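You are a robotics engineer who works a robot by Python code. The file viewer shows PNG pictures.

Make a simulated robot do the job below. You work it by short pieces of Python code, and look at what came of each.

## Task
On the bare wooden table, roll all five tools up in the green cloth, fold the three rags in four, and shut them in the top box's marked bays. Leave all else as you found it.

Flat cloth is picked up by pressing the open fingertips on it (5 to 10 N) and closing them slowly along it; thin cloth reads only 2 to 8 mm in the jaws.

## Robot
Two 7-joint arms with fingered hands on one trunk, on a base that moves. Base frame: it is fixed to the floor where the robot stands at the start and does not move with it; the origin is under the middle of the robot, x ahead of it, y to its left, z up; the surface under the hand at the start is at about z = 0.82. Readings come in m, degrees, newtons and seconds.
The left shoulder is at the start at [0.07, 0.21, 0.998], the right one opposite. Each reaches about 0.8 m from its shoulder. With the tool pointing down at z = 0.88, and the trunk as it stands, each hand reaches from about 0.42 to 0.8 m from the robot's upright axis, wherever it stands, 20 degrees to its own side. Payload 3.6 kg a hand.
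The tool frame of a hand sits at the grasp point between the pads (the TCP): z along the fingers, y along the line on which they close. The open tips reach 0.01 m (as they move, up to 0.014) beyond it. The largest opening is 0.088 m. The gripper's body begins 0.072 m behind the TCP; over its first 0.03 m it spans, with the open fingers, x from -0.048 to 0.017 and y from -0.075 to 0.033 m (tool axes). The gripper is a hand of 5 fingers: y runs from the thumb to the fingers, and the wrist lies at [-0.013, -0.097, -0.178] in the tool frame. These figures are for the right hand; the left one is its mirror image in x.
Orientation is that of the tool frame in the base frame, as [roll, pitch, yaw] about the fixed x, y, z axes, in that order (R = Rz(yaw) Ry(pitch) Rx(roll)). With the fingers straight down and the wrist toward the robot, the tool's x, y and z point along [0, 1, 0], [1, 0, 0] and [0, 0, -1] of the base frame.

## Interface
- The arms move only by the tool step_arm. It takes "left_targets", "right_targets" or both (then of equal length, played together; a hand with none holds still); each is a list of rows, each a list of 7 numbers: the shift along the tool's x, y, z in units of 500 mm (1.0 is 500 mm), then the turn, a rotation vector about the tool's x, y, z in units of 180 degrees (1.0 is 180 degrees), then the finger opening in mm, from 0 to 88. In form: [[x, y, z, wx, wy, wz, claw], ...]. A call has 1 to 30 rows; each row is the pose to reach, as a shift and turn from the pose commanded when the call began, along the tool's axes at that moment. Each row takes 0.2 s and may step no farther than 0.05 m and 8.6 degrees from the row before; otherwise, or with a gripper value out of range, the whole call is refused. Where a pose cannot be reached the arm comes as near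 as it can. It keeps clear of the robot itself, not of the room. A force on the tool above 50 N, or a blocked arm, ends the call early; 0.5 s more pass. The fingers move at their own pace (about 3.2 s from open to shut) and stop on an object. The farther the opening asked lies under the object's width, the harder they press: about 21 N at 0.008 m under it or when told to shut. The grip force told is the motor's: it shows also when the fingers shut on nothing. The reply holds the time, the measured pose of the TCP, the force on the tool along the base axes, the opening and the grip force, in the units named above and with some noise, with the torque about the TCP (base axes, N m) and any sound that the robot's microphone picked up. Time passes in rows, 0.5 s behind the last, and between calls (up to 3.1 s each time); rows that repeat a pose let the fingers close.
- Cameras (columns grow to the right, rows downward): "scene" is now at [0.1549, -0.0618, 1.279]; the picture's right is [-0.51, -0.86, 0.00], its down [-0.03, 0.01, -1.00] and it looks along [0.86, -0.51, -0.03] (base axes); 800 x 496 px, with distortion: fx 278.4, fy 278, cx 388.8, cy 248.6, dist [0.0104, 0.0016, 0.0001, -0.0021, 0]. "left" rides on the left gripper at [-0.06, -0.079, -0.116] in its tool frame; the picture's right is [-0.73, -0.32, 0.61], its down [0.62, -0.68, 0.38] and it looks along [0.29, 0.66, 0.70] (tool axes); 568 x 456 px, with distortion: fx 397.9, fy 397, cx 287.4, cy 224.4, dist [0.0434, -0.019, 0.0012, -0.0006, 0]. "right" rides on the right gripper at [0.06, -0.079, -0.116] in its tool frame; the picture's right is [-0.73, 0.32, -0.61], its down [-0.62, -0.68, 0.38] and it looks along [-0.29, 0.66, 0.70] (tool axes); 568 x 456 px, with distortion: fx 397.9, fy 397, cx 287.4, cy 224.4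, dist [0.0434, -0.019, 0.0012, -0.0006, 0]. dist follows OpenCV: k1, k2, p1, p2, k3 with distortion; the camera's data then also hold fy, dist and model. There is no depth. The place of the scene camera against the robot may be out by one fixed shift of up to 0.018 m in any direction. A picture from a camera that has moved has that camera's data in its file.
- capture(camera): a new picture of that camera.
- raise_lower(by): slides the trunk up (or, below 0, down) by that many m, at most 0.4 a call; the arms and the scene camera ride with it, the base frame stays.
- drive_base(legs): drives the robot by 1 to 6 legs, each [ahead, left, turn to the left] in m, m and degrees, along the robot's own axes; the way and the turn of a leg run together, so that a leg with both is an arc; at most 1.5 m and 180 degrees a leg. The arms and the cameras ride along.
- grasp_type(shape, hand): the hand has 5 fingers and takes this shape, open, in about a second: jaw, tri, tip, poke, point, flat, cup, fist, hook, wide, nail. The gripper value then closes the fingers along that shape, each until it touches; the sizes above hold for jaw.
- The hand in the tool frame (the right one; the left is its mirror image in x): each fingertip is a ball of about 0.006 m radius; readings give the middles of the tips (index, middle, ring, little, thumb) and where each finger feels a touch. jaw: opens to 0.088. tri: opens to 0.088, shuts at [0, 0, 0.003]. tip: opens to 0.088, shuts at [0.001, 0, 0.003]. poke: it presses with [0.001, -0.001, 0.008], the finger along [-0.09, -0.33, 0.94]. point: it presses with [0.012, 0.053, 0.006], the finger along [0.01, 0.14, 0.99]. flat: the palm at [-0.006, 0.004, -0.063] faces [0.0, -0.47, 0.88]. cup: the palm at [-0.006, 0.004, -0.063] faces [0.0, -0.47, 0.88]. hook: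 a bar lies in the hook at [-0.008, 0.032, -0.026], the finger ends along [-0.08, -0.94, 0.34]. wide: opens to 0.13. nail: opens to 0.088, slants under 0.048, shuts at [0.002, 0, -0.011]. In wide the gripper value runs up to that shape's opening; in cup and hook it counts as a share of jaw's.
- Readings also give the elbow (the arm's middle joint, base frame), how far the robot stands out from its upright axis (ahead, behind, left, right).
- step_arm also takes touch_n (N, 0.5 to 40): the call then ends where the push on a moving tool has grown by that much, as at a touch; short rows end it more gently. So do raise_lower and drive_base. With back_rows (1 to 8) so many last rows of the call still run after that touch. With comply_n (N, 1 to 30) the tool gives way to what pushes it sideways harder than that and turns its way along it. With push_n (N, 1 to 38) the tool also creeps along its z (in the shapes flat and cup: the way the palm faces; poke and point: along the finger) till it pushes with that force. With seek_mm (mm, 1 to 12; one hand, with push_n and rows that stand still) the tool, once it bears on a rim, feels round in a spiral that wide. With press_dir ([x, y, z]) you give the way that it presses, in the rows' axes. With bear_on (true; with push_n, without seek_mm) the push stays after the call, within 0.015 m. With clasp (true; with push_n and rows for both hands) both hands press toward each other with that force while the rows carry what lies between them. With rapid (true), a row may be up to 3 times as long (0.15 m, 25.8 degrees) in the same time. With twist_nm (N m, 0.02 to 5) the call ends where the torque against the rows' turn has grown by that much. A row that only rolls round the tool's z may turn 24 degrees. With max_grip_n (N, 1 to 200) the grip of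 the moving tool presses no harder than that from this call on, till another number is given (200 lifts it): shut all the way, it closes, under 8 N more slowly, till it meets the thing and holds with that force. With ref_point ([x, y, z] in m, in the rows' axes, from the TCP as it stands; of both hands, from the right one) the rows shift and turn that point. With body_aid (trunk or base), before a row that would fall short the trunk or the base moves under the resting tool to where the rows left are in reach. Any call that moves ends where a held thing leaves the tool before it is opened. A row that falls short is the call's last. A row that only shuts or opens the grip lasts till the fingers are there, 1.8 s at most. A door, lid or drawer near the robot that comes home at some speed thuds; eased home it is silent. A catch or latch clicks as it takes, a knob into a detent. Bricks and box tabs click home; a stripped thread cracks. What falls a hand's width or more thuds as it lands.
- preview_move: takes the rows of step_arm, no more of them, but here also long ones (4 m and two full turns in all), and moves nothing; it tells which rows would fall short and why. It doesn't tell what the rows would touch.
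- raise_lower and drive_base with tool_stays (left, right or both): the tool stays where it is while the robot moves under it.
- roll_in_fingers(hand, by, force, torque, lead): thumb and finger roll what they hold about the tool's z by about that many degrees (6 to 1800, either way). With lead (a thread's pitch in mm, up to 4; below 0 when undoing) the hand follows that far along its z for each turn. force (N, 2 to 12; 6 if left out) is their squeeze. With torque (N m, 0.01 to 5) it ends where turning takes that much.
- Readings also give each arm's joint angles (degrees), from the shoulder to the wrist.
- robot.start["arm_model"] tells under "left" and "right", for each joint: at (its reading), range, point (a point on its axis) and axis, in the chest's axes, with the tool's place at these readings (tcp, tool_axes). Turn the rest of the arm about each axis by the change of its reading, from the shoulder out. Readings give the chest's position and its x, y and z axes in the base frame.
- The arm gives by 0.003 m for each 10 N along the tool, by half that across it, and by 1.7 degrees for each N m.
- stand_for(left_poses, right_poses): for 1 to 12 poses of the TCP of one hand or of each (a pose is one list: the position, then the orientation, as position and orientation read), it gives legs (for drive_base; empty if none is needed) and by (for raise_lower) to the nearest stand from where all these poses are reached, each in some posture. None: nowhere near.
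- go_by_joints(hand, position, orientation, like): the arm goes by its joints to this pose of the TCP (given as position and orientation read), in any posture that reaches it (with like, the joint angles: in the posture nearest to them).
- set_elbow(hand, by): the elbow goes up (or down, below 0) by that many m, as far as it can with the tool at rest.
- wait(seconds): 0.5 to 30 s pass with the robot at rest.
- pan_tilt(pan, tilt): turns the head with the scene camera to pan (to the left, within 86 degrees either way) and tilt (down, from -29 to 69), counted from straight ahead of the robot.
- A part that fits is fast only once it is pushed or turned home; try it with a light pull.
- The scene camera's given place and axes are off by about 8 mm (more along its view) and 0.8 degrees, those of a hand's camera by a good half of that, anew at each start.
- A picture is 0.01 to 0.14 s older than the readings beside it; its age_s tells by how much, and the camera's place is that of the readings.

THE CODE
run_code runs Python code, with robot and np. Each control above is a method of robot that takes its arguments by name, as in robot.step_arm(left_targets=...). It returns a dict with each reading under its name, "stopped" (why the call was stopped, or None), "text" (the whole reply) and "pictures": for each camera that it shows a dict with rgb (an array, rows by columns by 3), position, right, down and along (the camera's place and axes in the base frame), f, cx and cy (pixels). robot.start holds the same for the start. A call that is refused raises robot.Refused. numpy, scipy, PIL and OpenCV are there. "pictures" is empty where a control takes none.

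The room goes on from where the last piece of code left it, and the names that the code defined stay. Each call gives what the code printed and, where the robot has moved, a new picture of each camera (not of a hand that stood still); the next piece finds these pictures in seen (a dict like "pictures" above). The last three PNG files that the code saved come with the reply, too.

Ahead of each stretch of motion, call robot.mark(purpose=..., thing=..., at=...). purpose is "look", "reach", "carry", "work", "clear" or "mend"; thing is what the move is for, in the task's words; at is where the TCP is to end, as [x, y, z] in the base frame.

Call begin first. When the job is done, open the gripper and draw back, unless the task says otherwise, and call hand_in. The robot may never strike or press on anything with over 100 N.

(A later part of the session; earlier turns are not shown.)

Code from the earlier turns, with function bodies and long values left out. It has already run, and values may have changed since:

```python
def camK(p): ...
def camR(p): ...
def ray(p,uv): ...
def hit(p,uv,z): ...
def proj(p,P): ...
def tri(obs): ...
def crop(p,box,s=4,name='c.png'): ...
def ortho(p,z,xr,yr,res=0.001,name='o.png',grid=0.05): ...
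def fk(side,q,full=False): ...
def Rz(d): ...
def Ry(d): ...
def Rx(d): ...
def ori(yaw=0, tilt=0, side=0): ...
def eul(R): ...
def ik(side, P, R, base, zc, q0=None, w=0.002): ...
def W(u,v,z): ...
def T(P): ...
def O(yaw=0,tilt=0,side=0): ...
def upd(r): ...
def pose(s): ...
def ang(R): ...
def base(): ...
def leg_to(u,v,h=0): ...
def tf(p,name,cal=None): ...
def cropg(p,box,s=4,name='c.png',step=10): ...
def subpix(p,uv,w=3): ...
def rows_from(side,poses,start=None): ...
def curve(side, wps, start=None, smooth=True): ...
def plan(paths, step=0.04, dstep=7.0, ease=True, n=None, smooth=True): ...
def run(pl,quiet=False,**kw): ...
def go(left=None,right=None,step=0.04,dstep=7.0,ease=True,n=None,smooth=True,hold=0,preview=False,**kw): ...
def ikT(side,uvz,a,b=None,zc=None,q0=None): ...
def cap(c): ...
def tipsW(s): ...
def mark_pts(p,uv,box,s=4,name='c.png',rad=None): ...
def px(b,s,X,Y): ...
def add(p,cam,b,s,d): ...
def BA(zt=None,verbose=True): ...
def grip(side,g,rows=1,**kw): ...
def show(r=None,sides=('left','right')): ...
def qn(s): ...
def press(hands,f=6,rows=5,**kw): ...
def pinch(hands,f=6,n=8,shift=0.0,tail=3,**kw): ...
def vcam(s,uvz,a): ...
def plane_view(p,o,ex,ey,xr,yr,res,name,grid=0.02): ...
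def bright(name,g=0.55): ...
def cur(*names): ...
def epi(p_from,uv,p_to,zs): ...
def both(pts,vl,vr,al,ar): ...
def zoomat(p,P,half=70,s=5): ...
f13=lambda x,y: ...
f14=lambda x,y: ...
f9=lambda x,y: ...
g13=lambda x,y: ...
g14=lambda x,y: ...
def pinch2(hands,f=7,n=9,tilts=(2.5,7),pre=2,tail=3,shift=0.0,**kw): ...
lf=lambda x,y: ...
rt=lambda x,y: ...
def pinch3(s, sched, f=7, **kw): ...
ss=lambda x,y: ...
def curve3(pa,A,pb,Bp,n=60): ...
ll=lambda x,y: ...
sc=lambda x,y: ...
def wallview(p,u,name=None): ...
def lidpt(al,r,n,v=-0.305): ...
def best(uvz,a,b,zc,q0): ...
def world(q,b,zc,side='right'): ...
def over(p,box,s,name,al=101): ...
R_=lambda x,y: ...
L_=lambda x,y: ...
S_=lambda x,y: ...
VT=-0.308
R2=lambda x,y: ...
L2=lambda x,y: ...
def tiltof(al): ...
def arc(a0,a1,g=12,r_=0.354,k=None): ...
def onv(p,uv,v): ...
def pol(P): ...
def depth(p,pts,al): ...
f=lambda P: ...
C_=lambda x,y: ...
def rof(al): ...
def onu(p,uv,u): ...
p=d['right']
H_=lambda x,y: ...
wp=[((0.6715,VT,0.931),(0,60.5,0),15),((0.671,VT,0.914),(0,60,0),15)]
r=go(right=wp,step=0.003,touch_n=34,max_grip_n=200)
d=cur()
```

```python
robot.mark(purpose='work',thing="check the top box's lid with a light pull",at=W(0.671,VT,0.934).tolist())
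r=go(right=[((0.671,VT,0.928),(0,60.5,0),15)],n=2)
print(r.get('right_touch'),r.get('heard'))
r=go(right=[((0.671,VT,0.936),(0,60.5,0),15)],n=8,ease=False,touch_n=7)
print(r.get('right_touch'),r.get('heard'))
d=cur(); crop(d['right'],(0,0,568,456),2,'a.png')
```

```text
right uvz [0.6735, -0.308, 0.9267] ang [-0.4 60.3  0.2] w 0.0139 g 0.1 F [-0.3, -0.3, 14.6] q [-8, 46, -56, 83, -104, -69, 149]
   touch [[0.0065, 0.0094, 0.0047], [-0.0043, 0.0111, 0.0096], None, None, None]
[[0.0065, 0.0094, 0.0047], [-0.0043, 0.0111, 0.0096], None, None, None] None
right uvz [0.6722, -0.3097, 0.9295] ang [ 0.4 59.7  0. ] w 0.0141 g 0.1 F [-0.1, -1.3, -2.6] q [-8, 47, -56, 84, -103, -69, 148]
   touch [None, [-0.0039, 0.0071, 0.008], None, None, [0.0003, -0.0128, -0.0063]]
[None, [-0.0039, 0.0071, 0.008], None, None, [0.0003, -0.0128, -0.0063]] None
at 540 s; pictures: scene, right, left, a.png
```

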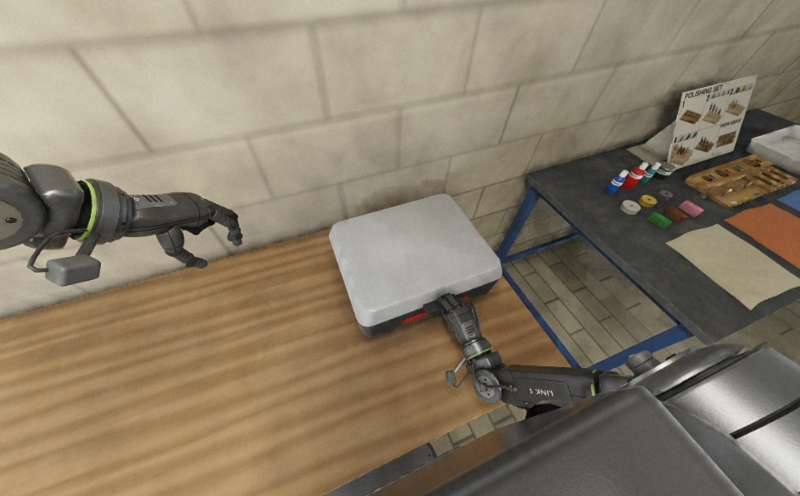

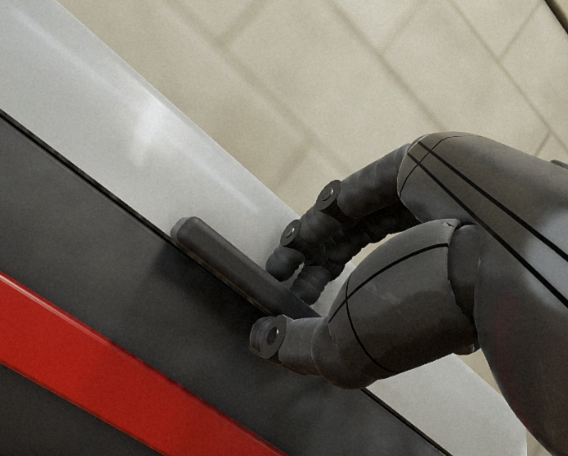

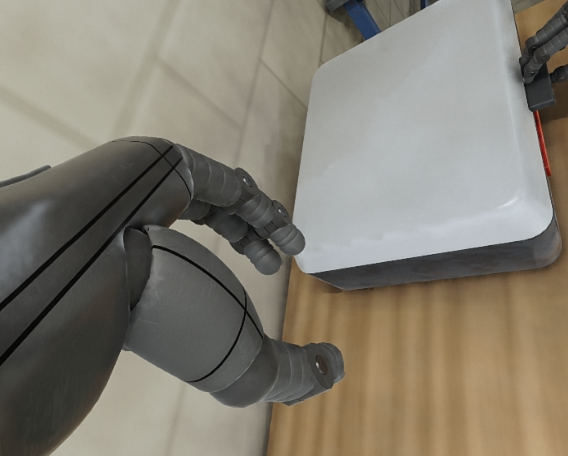

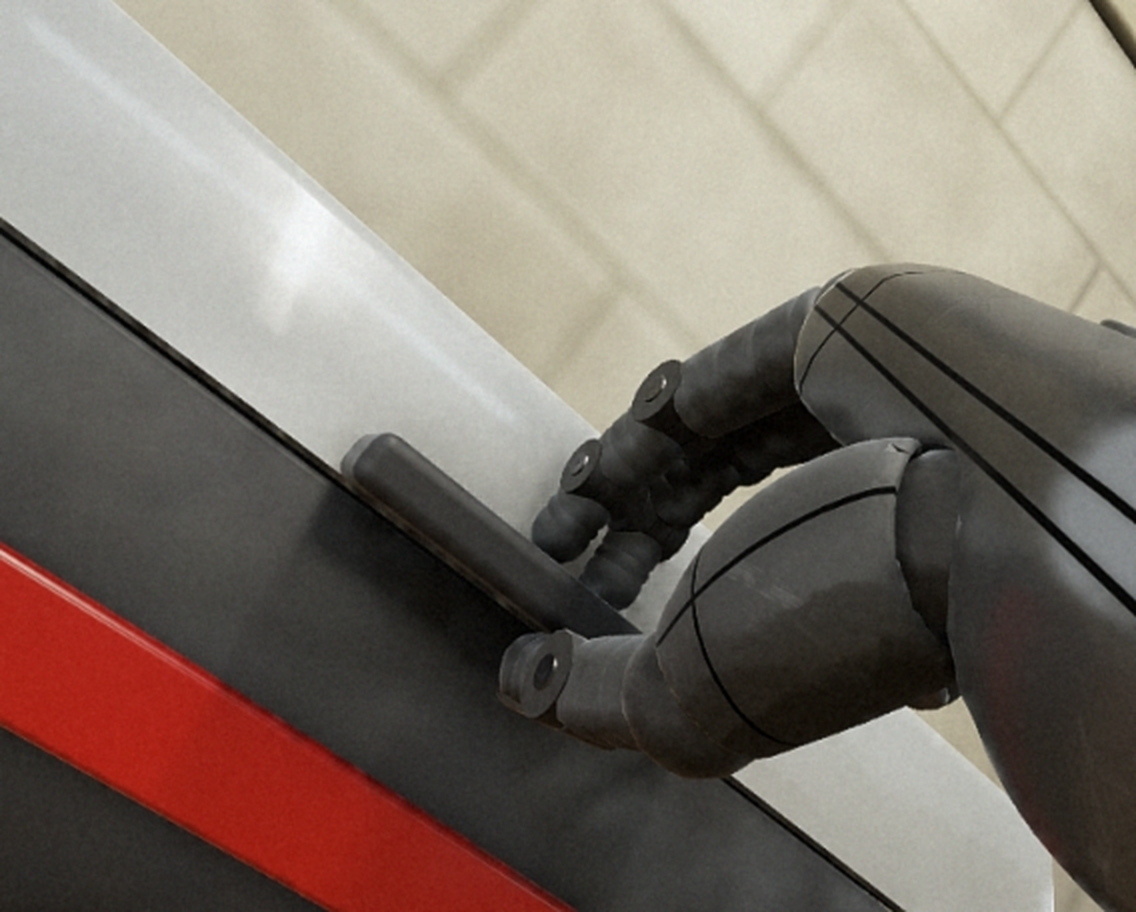

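```python
P,R=pose('right')
r=go(right=[(T(P)+[0,0,0.004],tuple(ang(R)),15)],n=5,ease=False,hold=1,touch_n=8)
print(r.get('right_touch'),r.get('heard'))
d=cur(); crop(d['right'],(0,0,568,456),2,'a.png')
```

```text
right uvz [0.6716, -0.3088, 0.932] ang [ 0.5 59.6  0. ] w 0.0134 g 0.1 F [-1.4, -1.4, -10.5] q [-8, 48, -56, 86, -103, -68, 148]
   touch [None, None, None, None, [-0.0001, -0.0157, -0.0036]]
[None, None, None, None, [-0.0001, -0.0157, -0.0036]] None
at 542 s; pictures: scene, a.png
```

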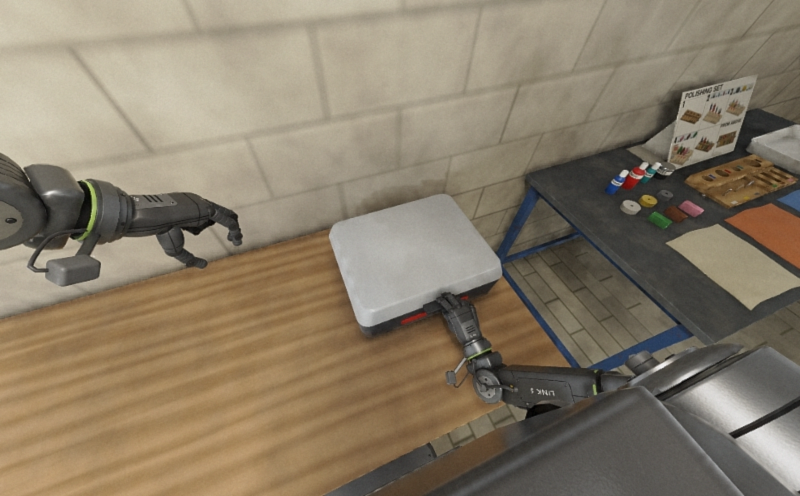

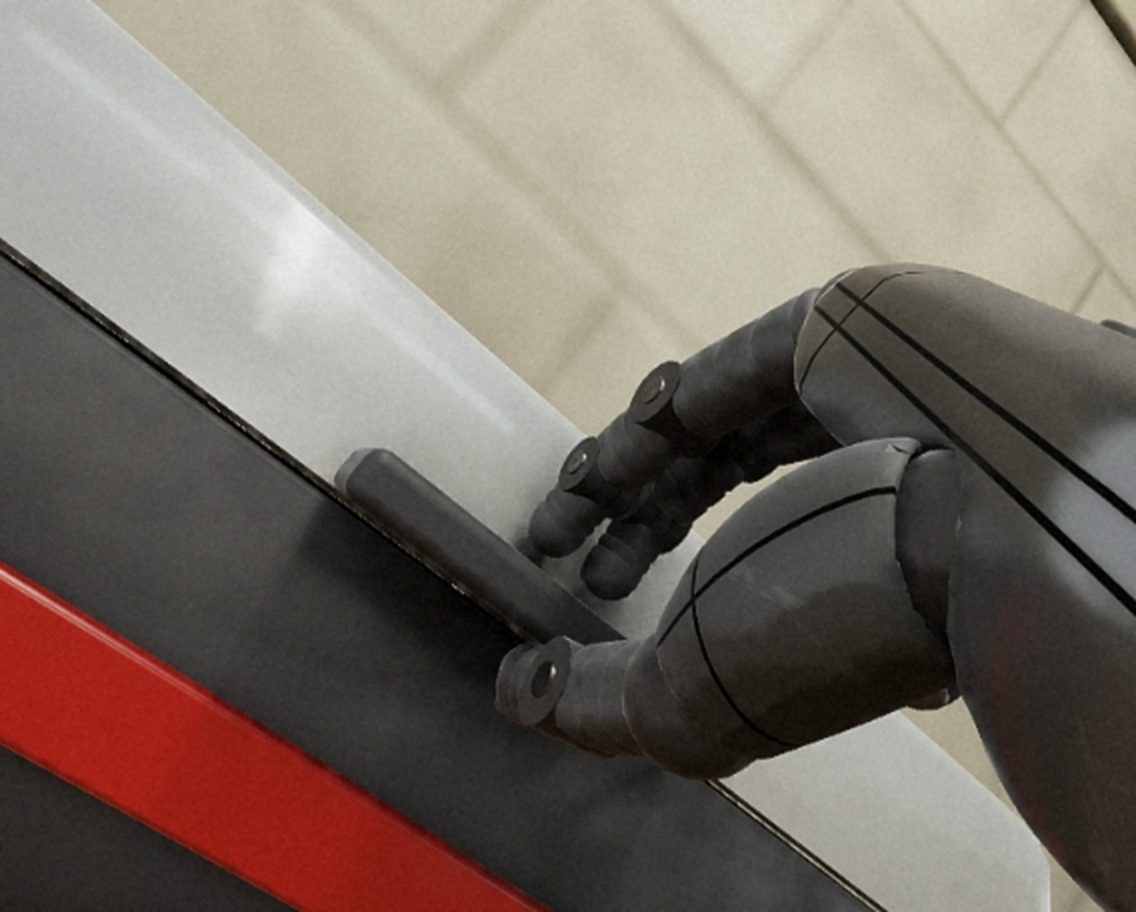

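```python
robot.mark(purpose='clear',thing="the top box's lid",at=W(0.60,-0.33,1.02).tolist())
wp=[((0.660,VT,0.927),(0,60,0),20),((0.632,VT,0.932),(0,57,0),35),((0.605,-0.315,0.965),(0,48,0),55),((0.60,-0.33,1.02),(0,36,0),70)]
rr=go(right=wp,step=0.022,preview=True)
if 'every row is in reach' in rr['text']:
    r=go(right=wp,step=0.022,hold=2); print(r.get('right_touch'),r.get('heard'))
    d=cur(); crop(d['right'],(0,0,568,456),2,'a.png'); crop(d['scene'],(0,0,800,496),2,'b.png')
```

```text
8 rows; every row is in reach
right fingertips at the last pose, as now bent (base frame): [[0.639, -0.267, 1.025], [0.64, -0.282, 1.026], [0.596, -0.299, 1.055], [0.594, -0.309, 1.059], [0.616, -0.277, 1.009]]
right uvz [0.6005, -0.3292, 1.0208] ang [-0.  35.7 -0.1] w 0.0724 g 0.1 F [-0.7, -0.4, -3.1] q [-27, 79, -48, 129, -70, -64, 126]
   {'right_mean force': [-0.87, -0.38, -3.34]}
None None
at 545 s; pictures: scene, right, a.png, b.png
```

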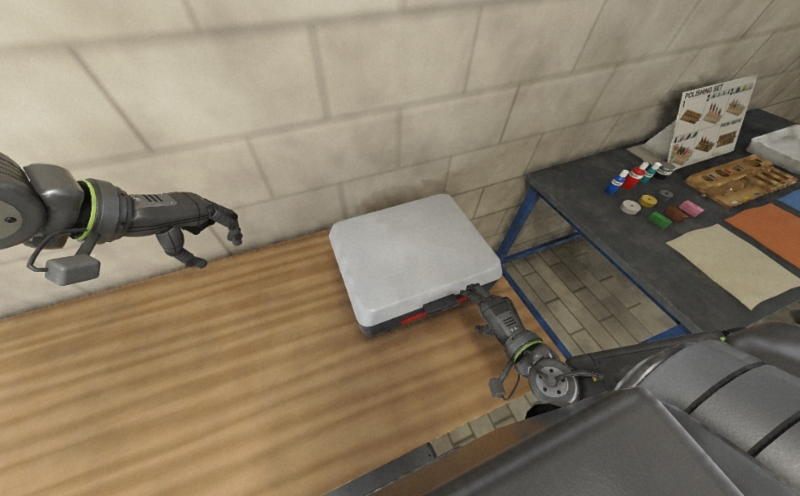

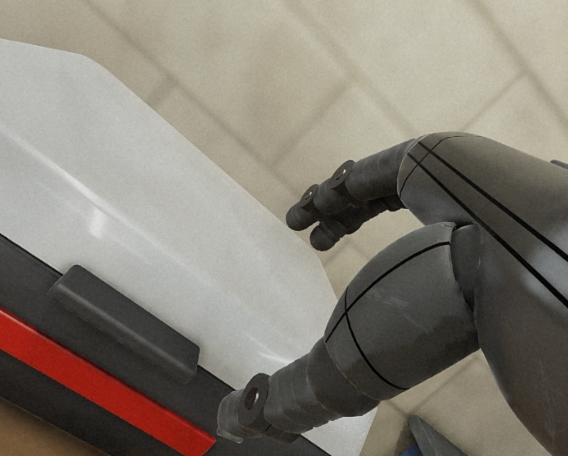

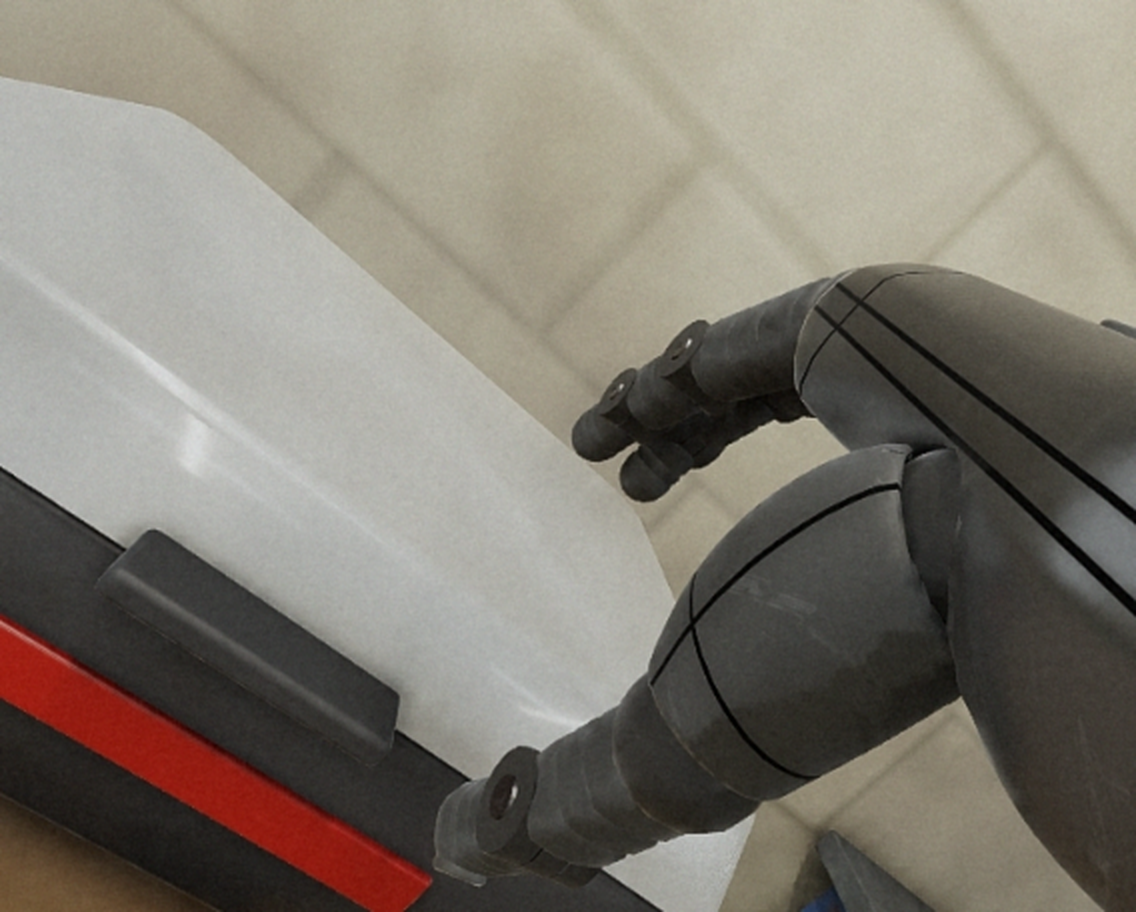

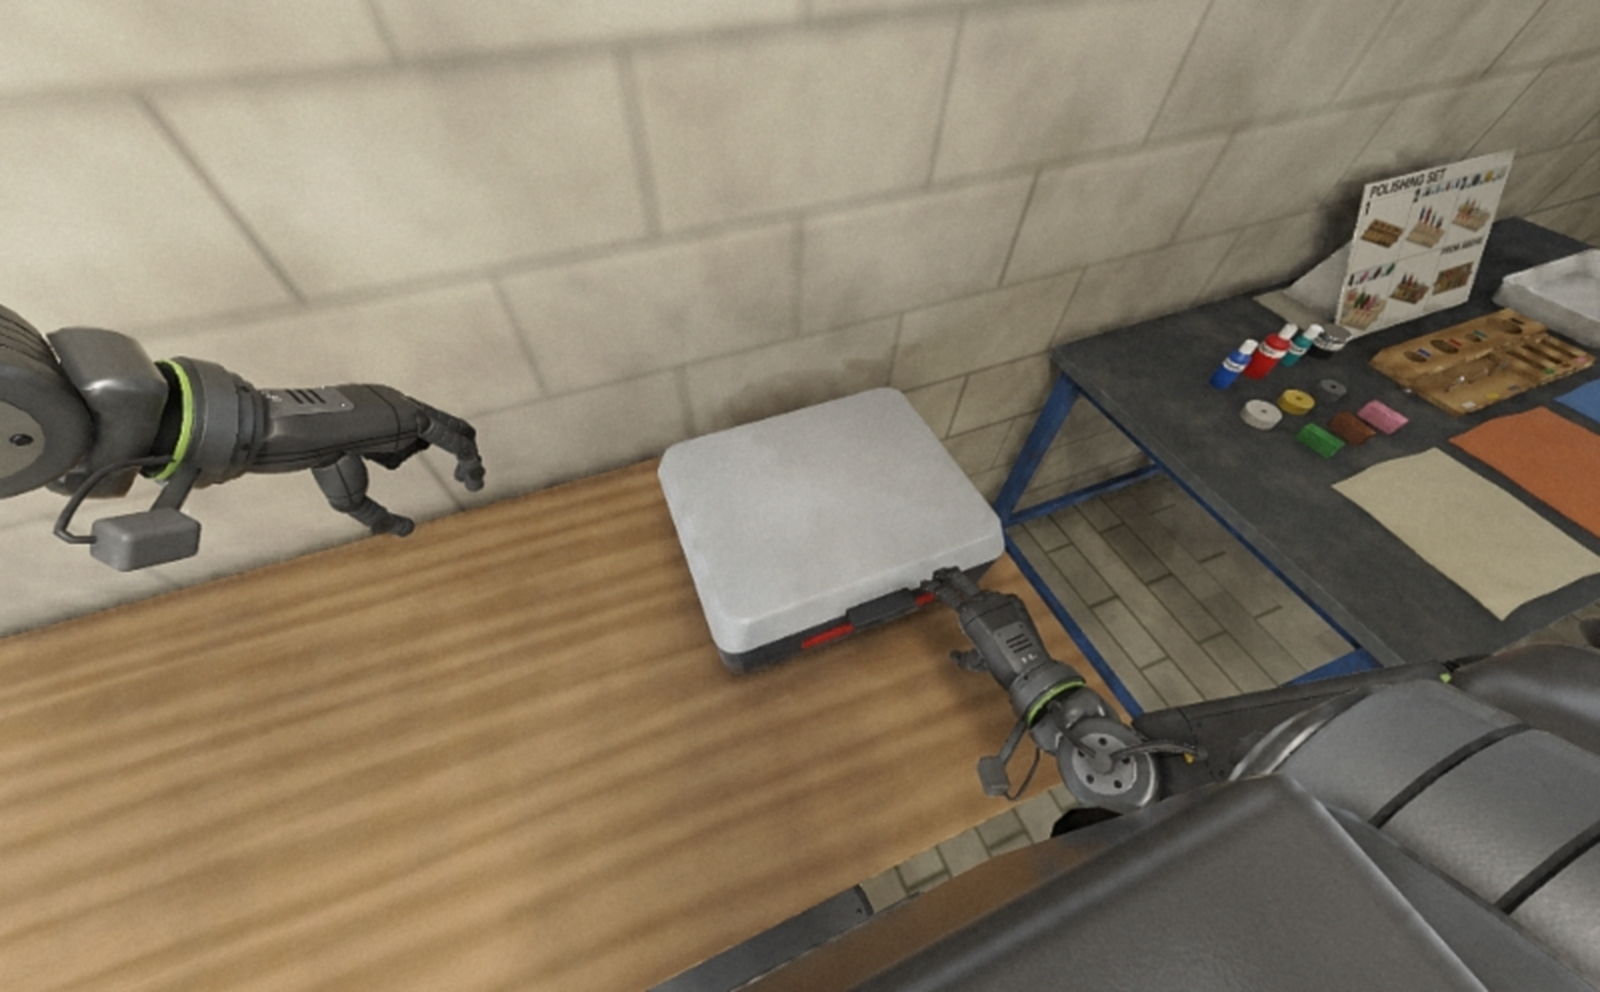

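Request:
hand_in()

```text
Handed in.
```

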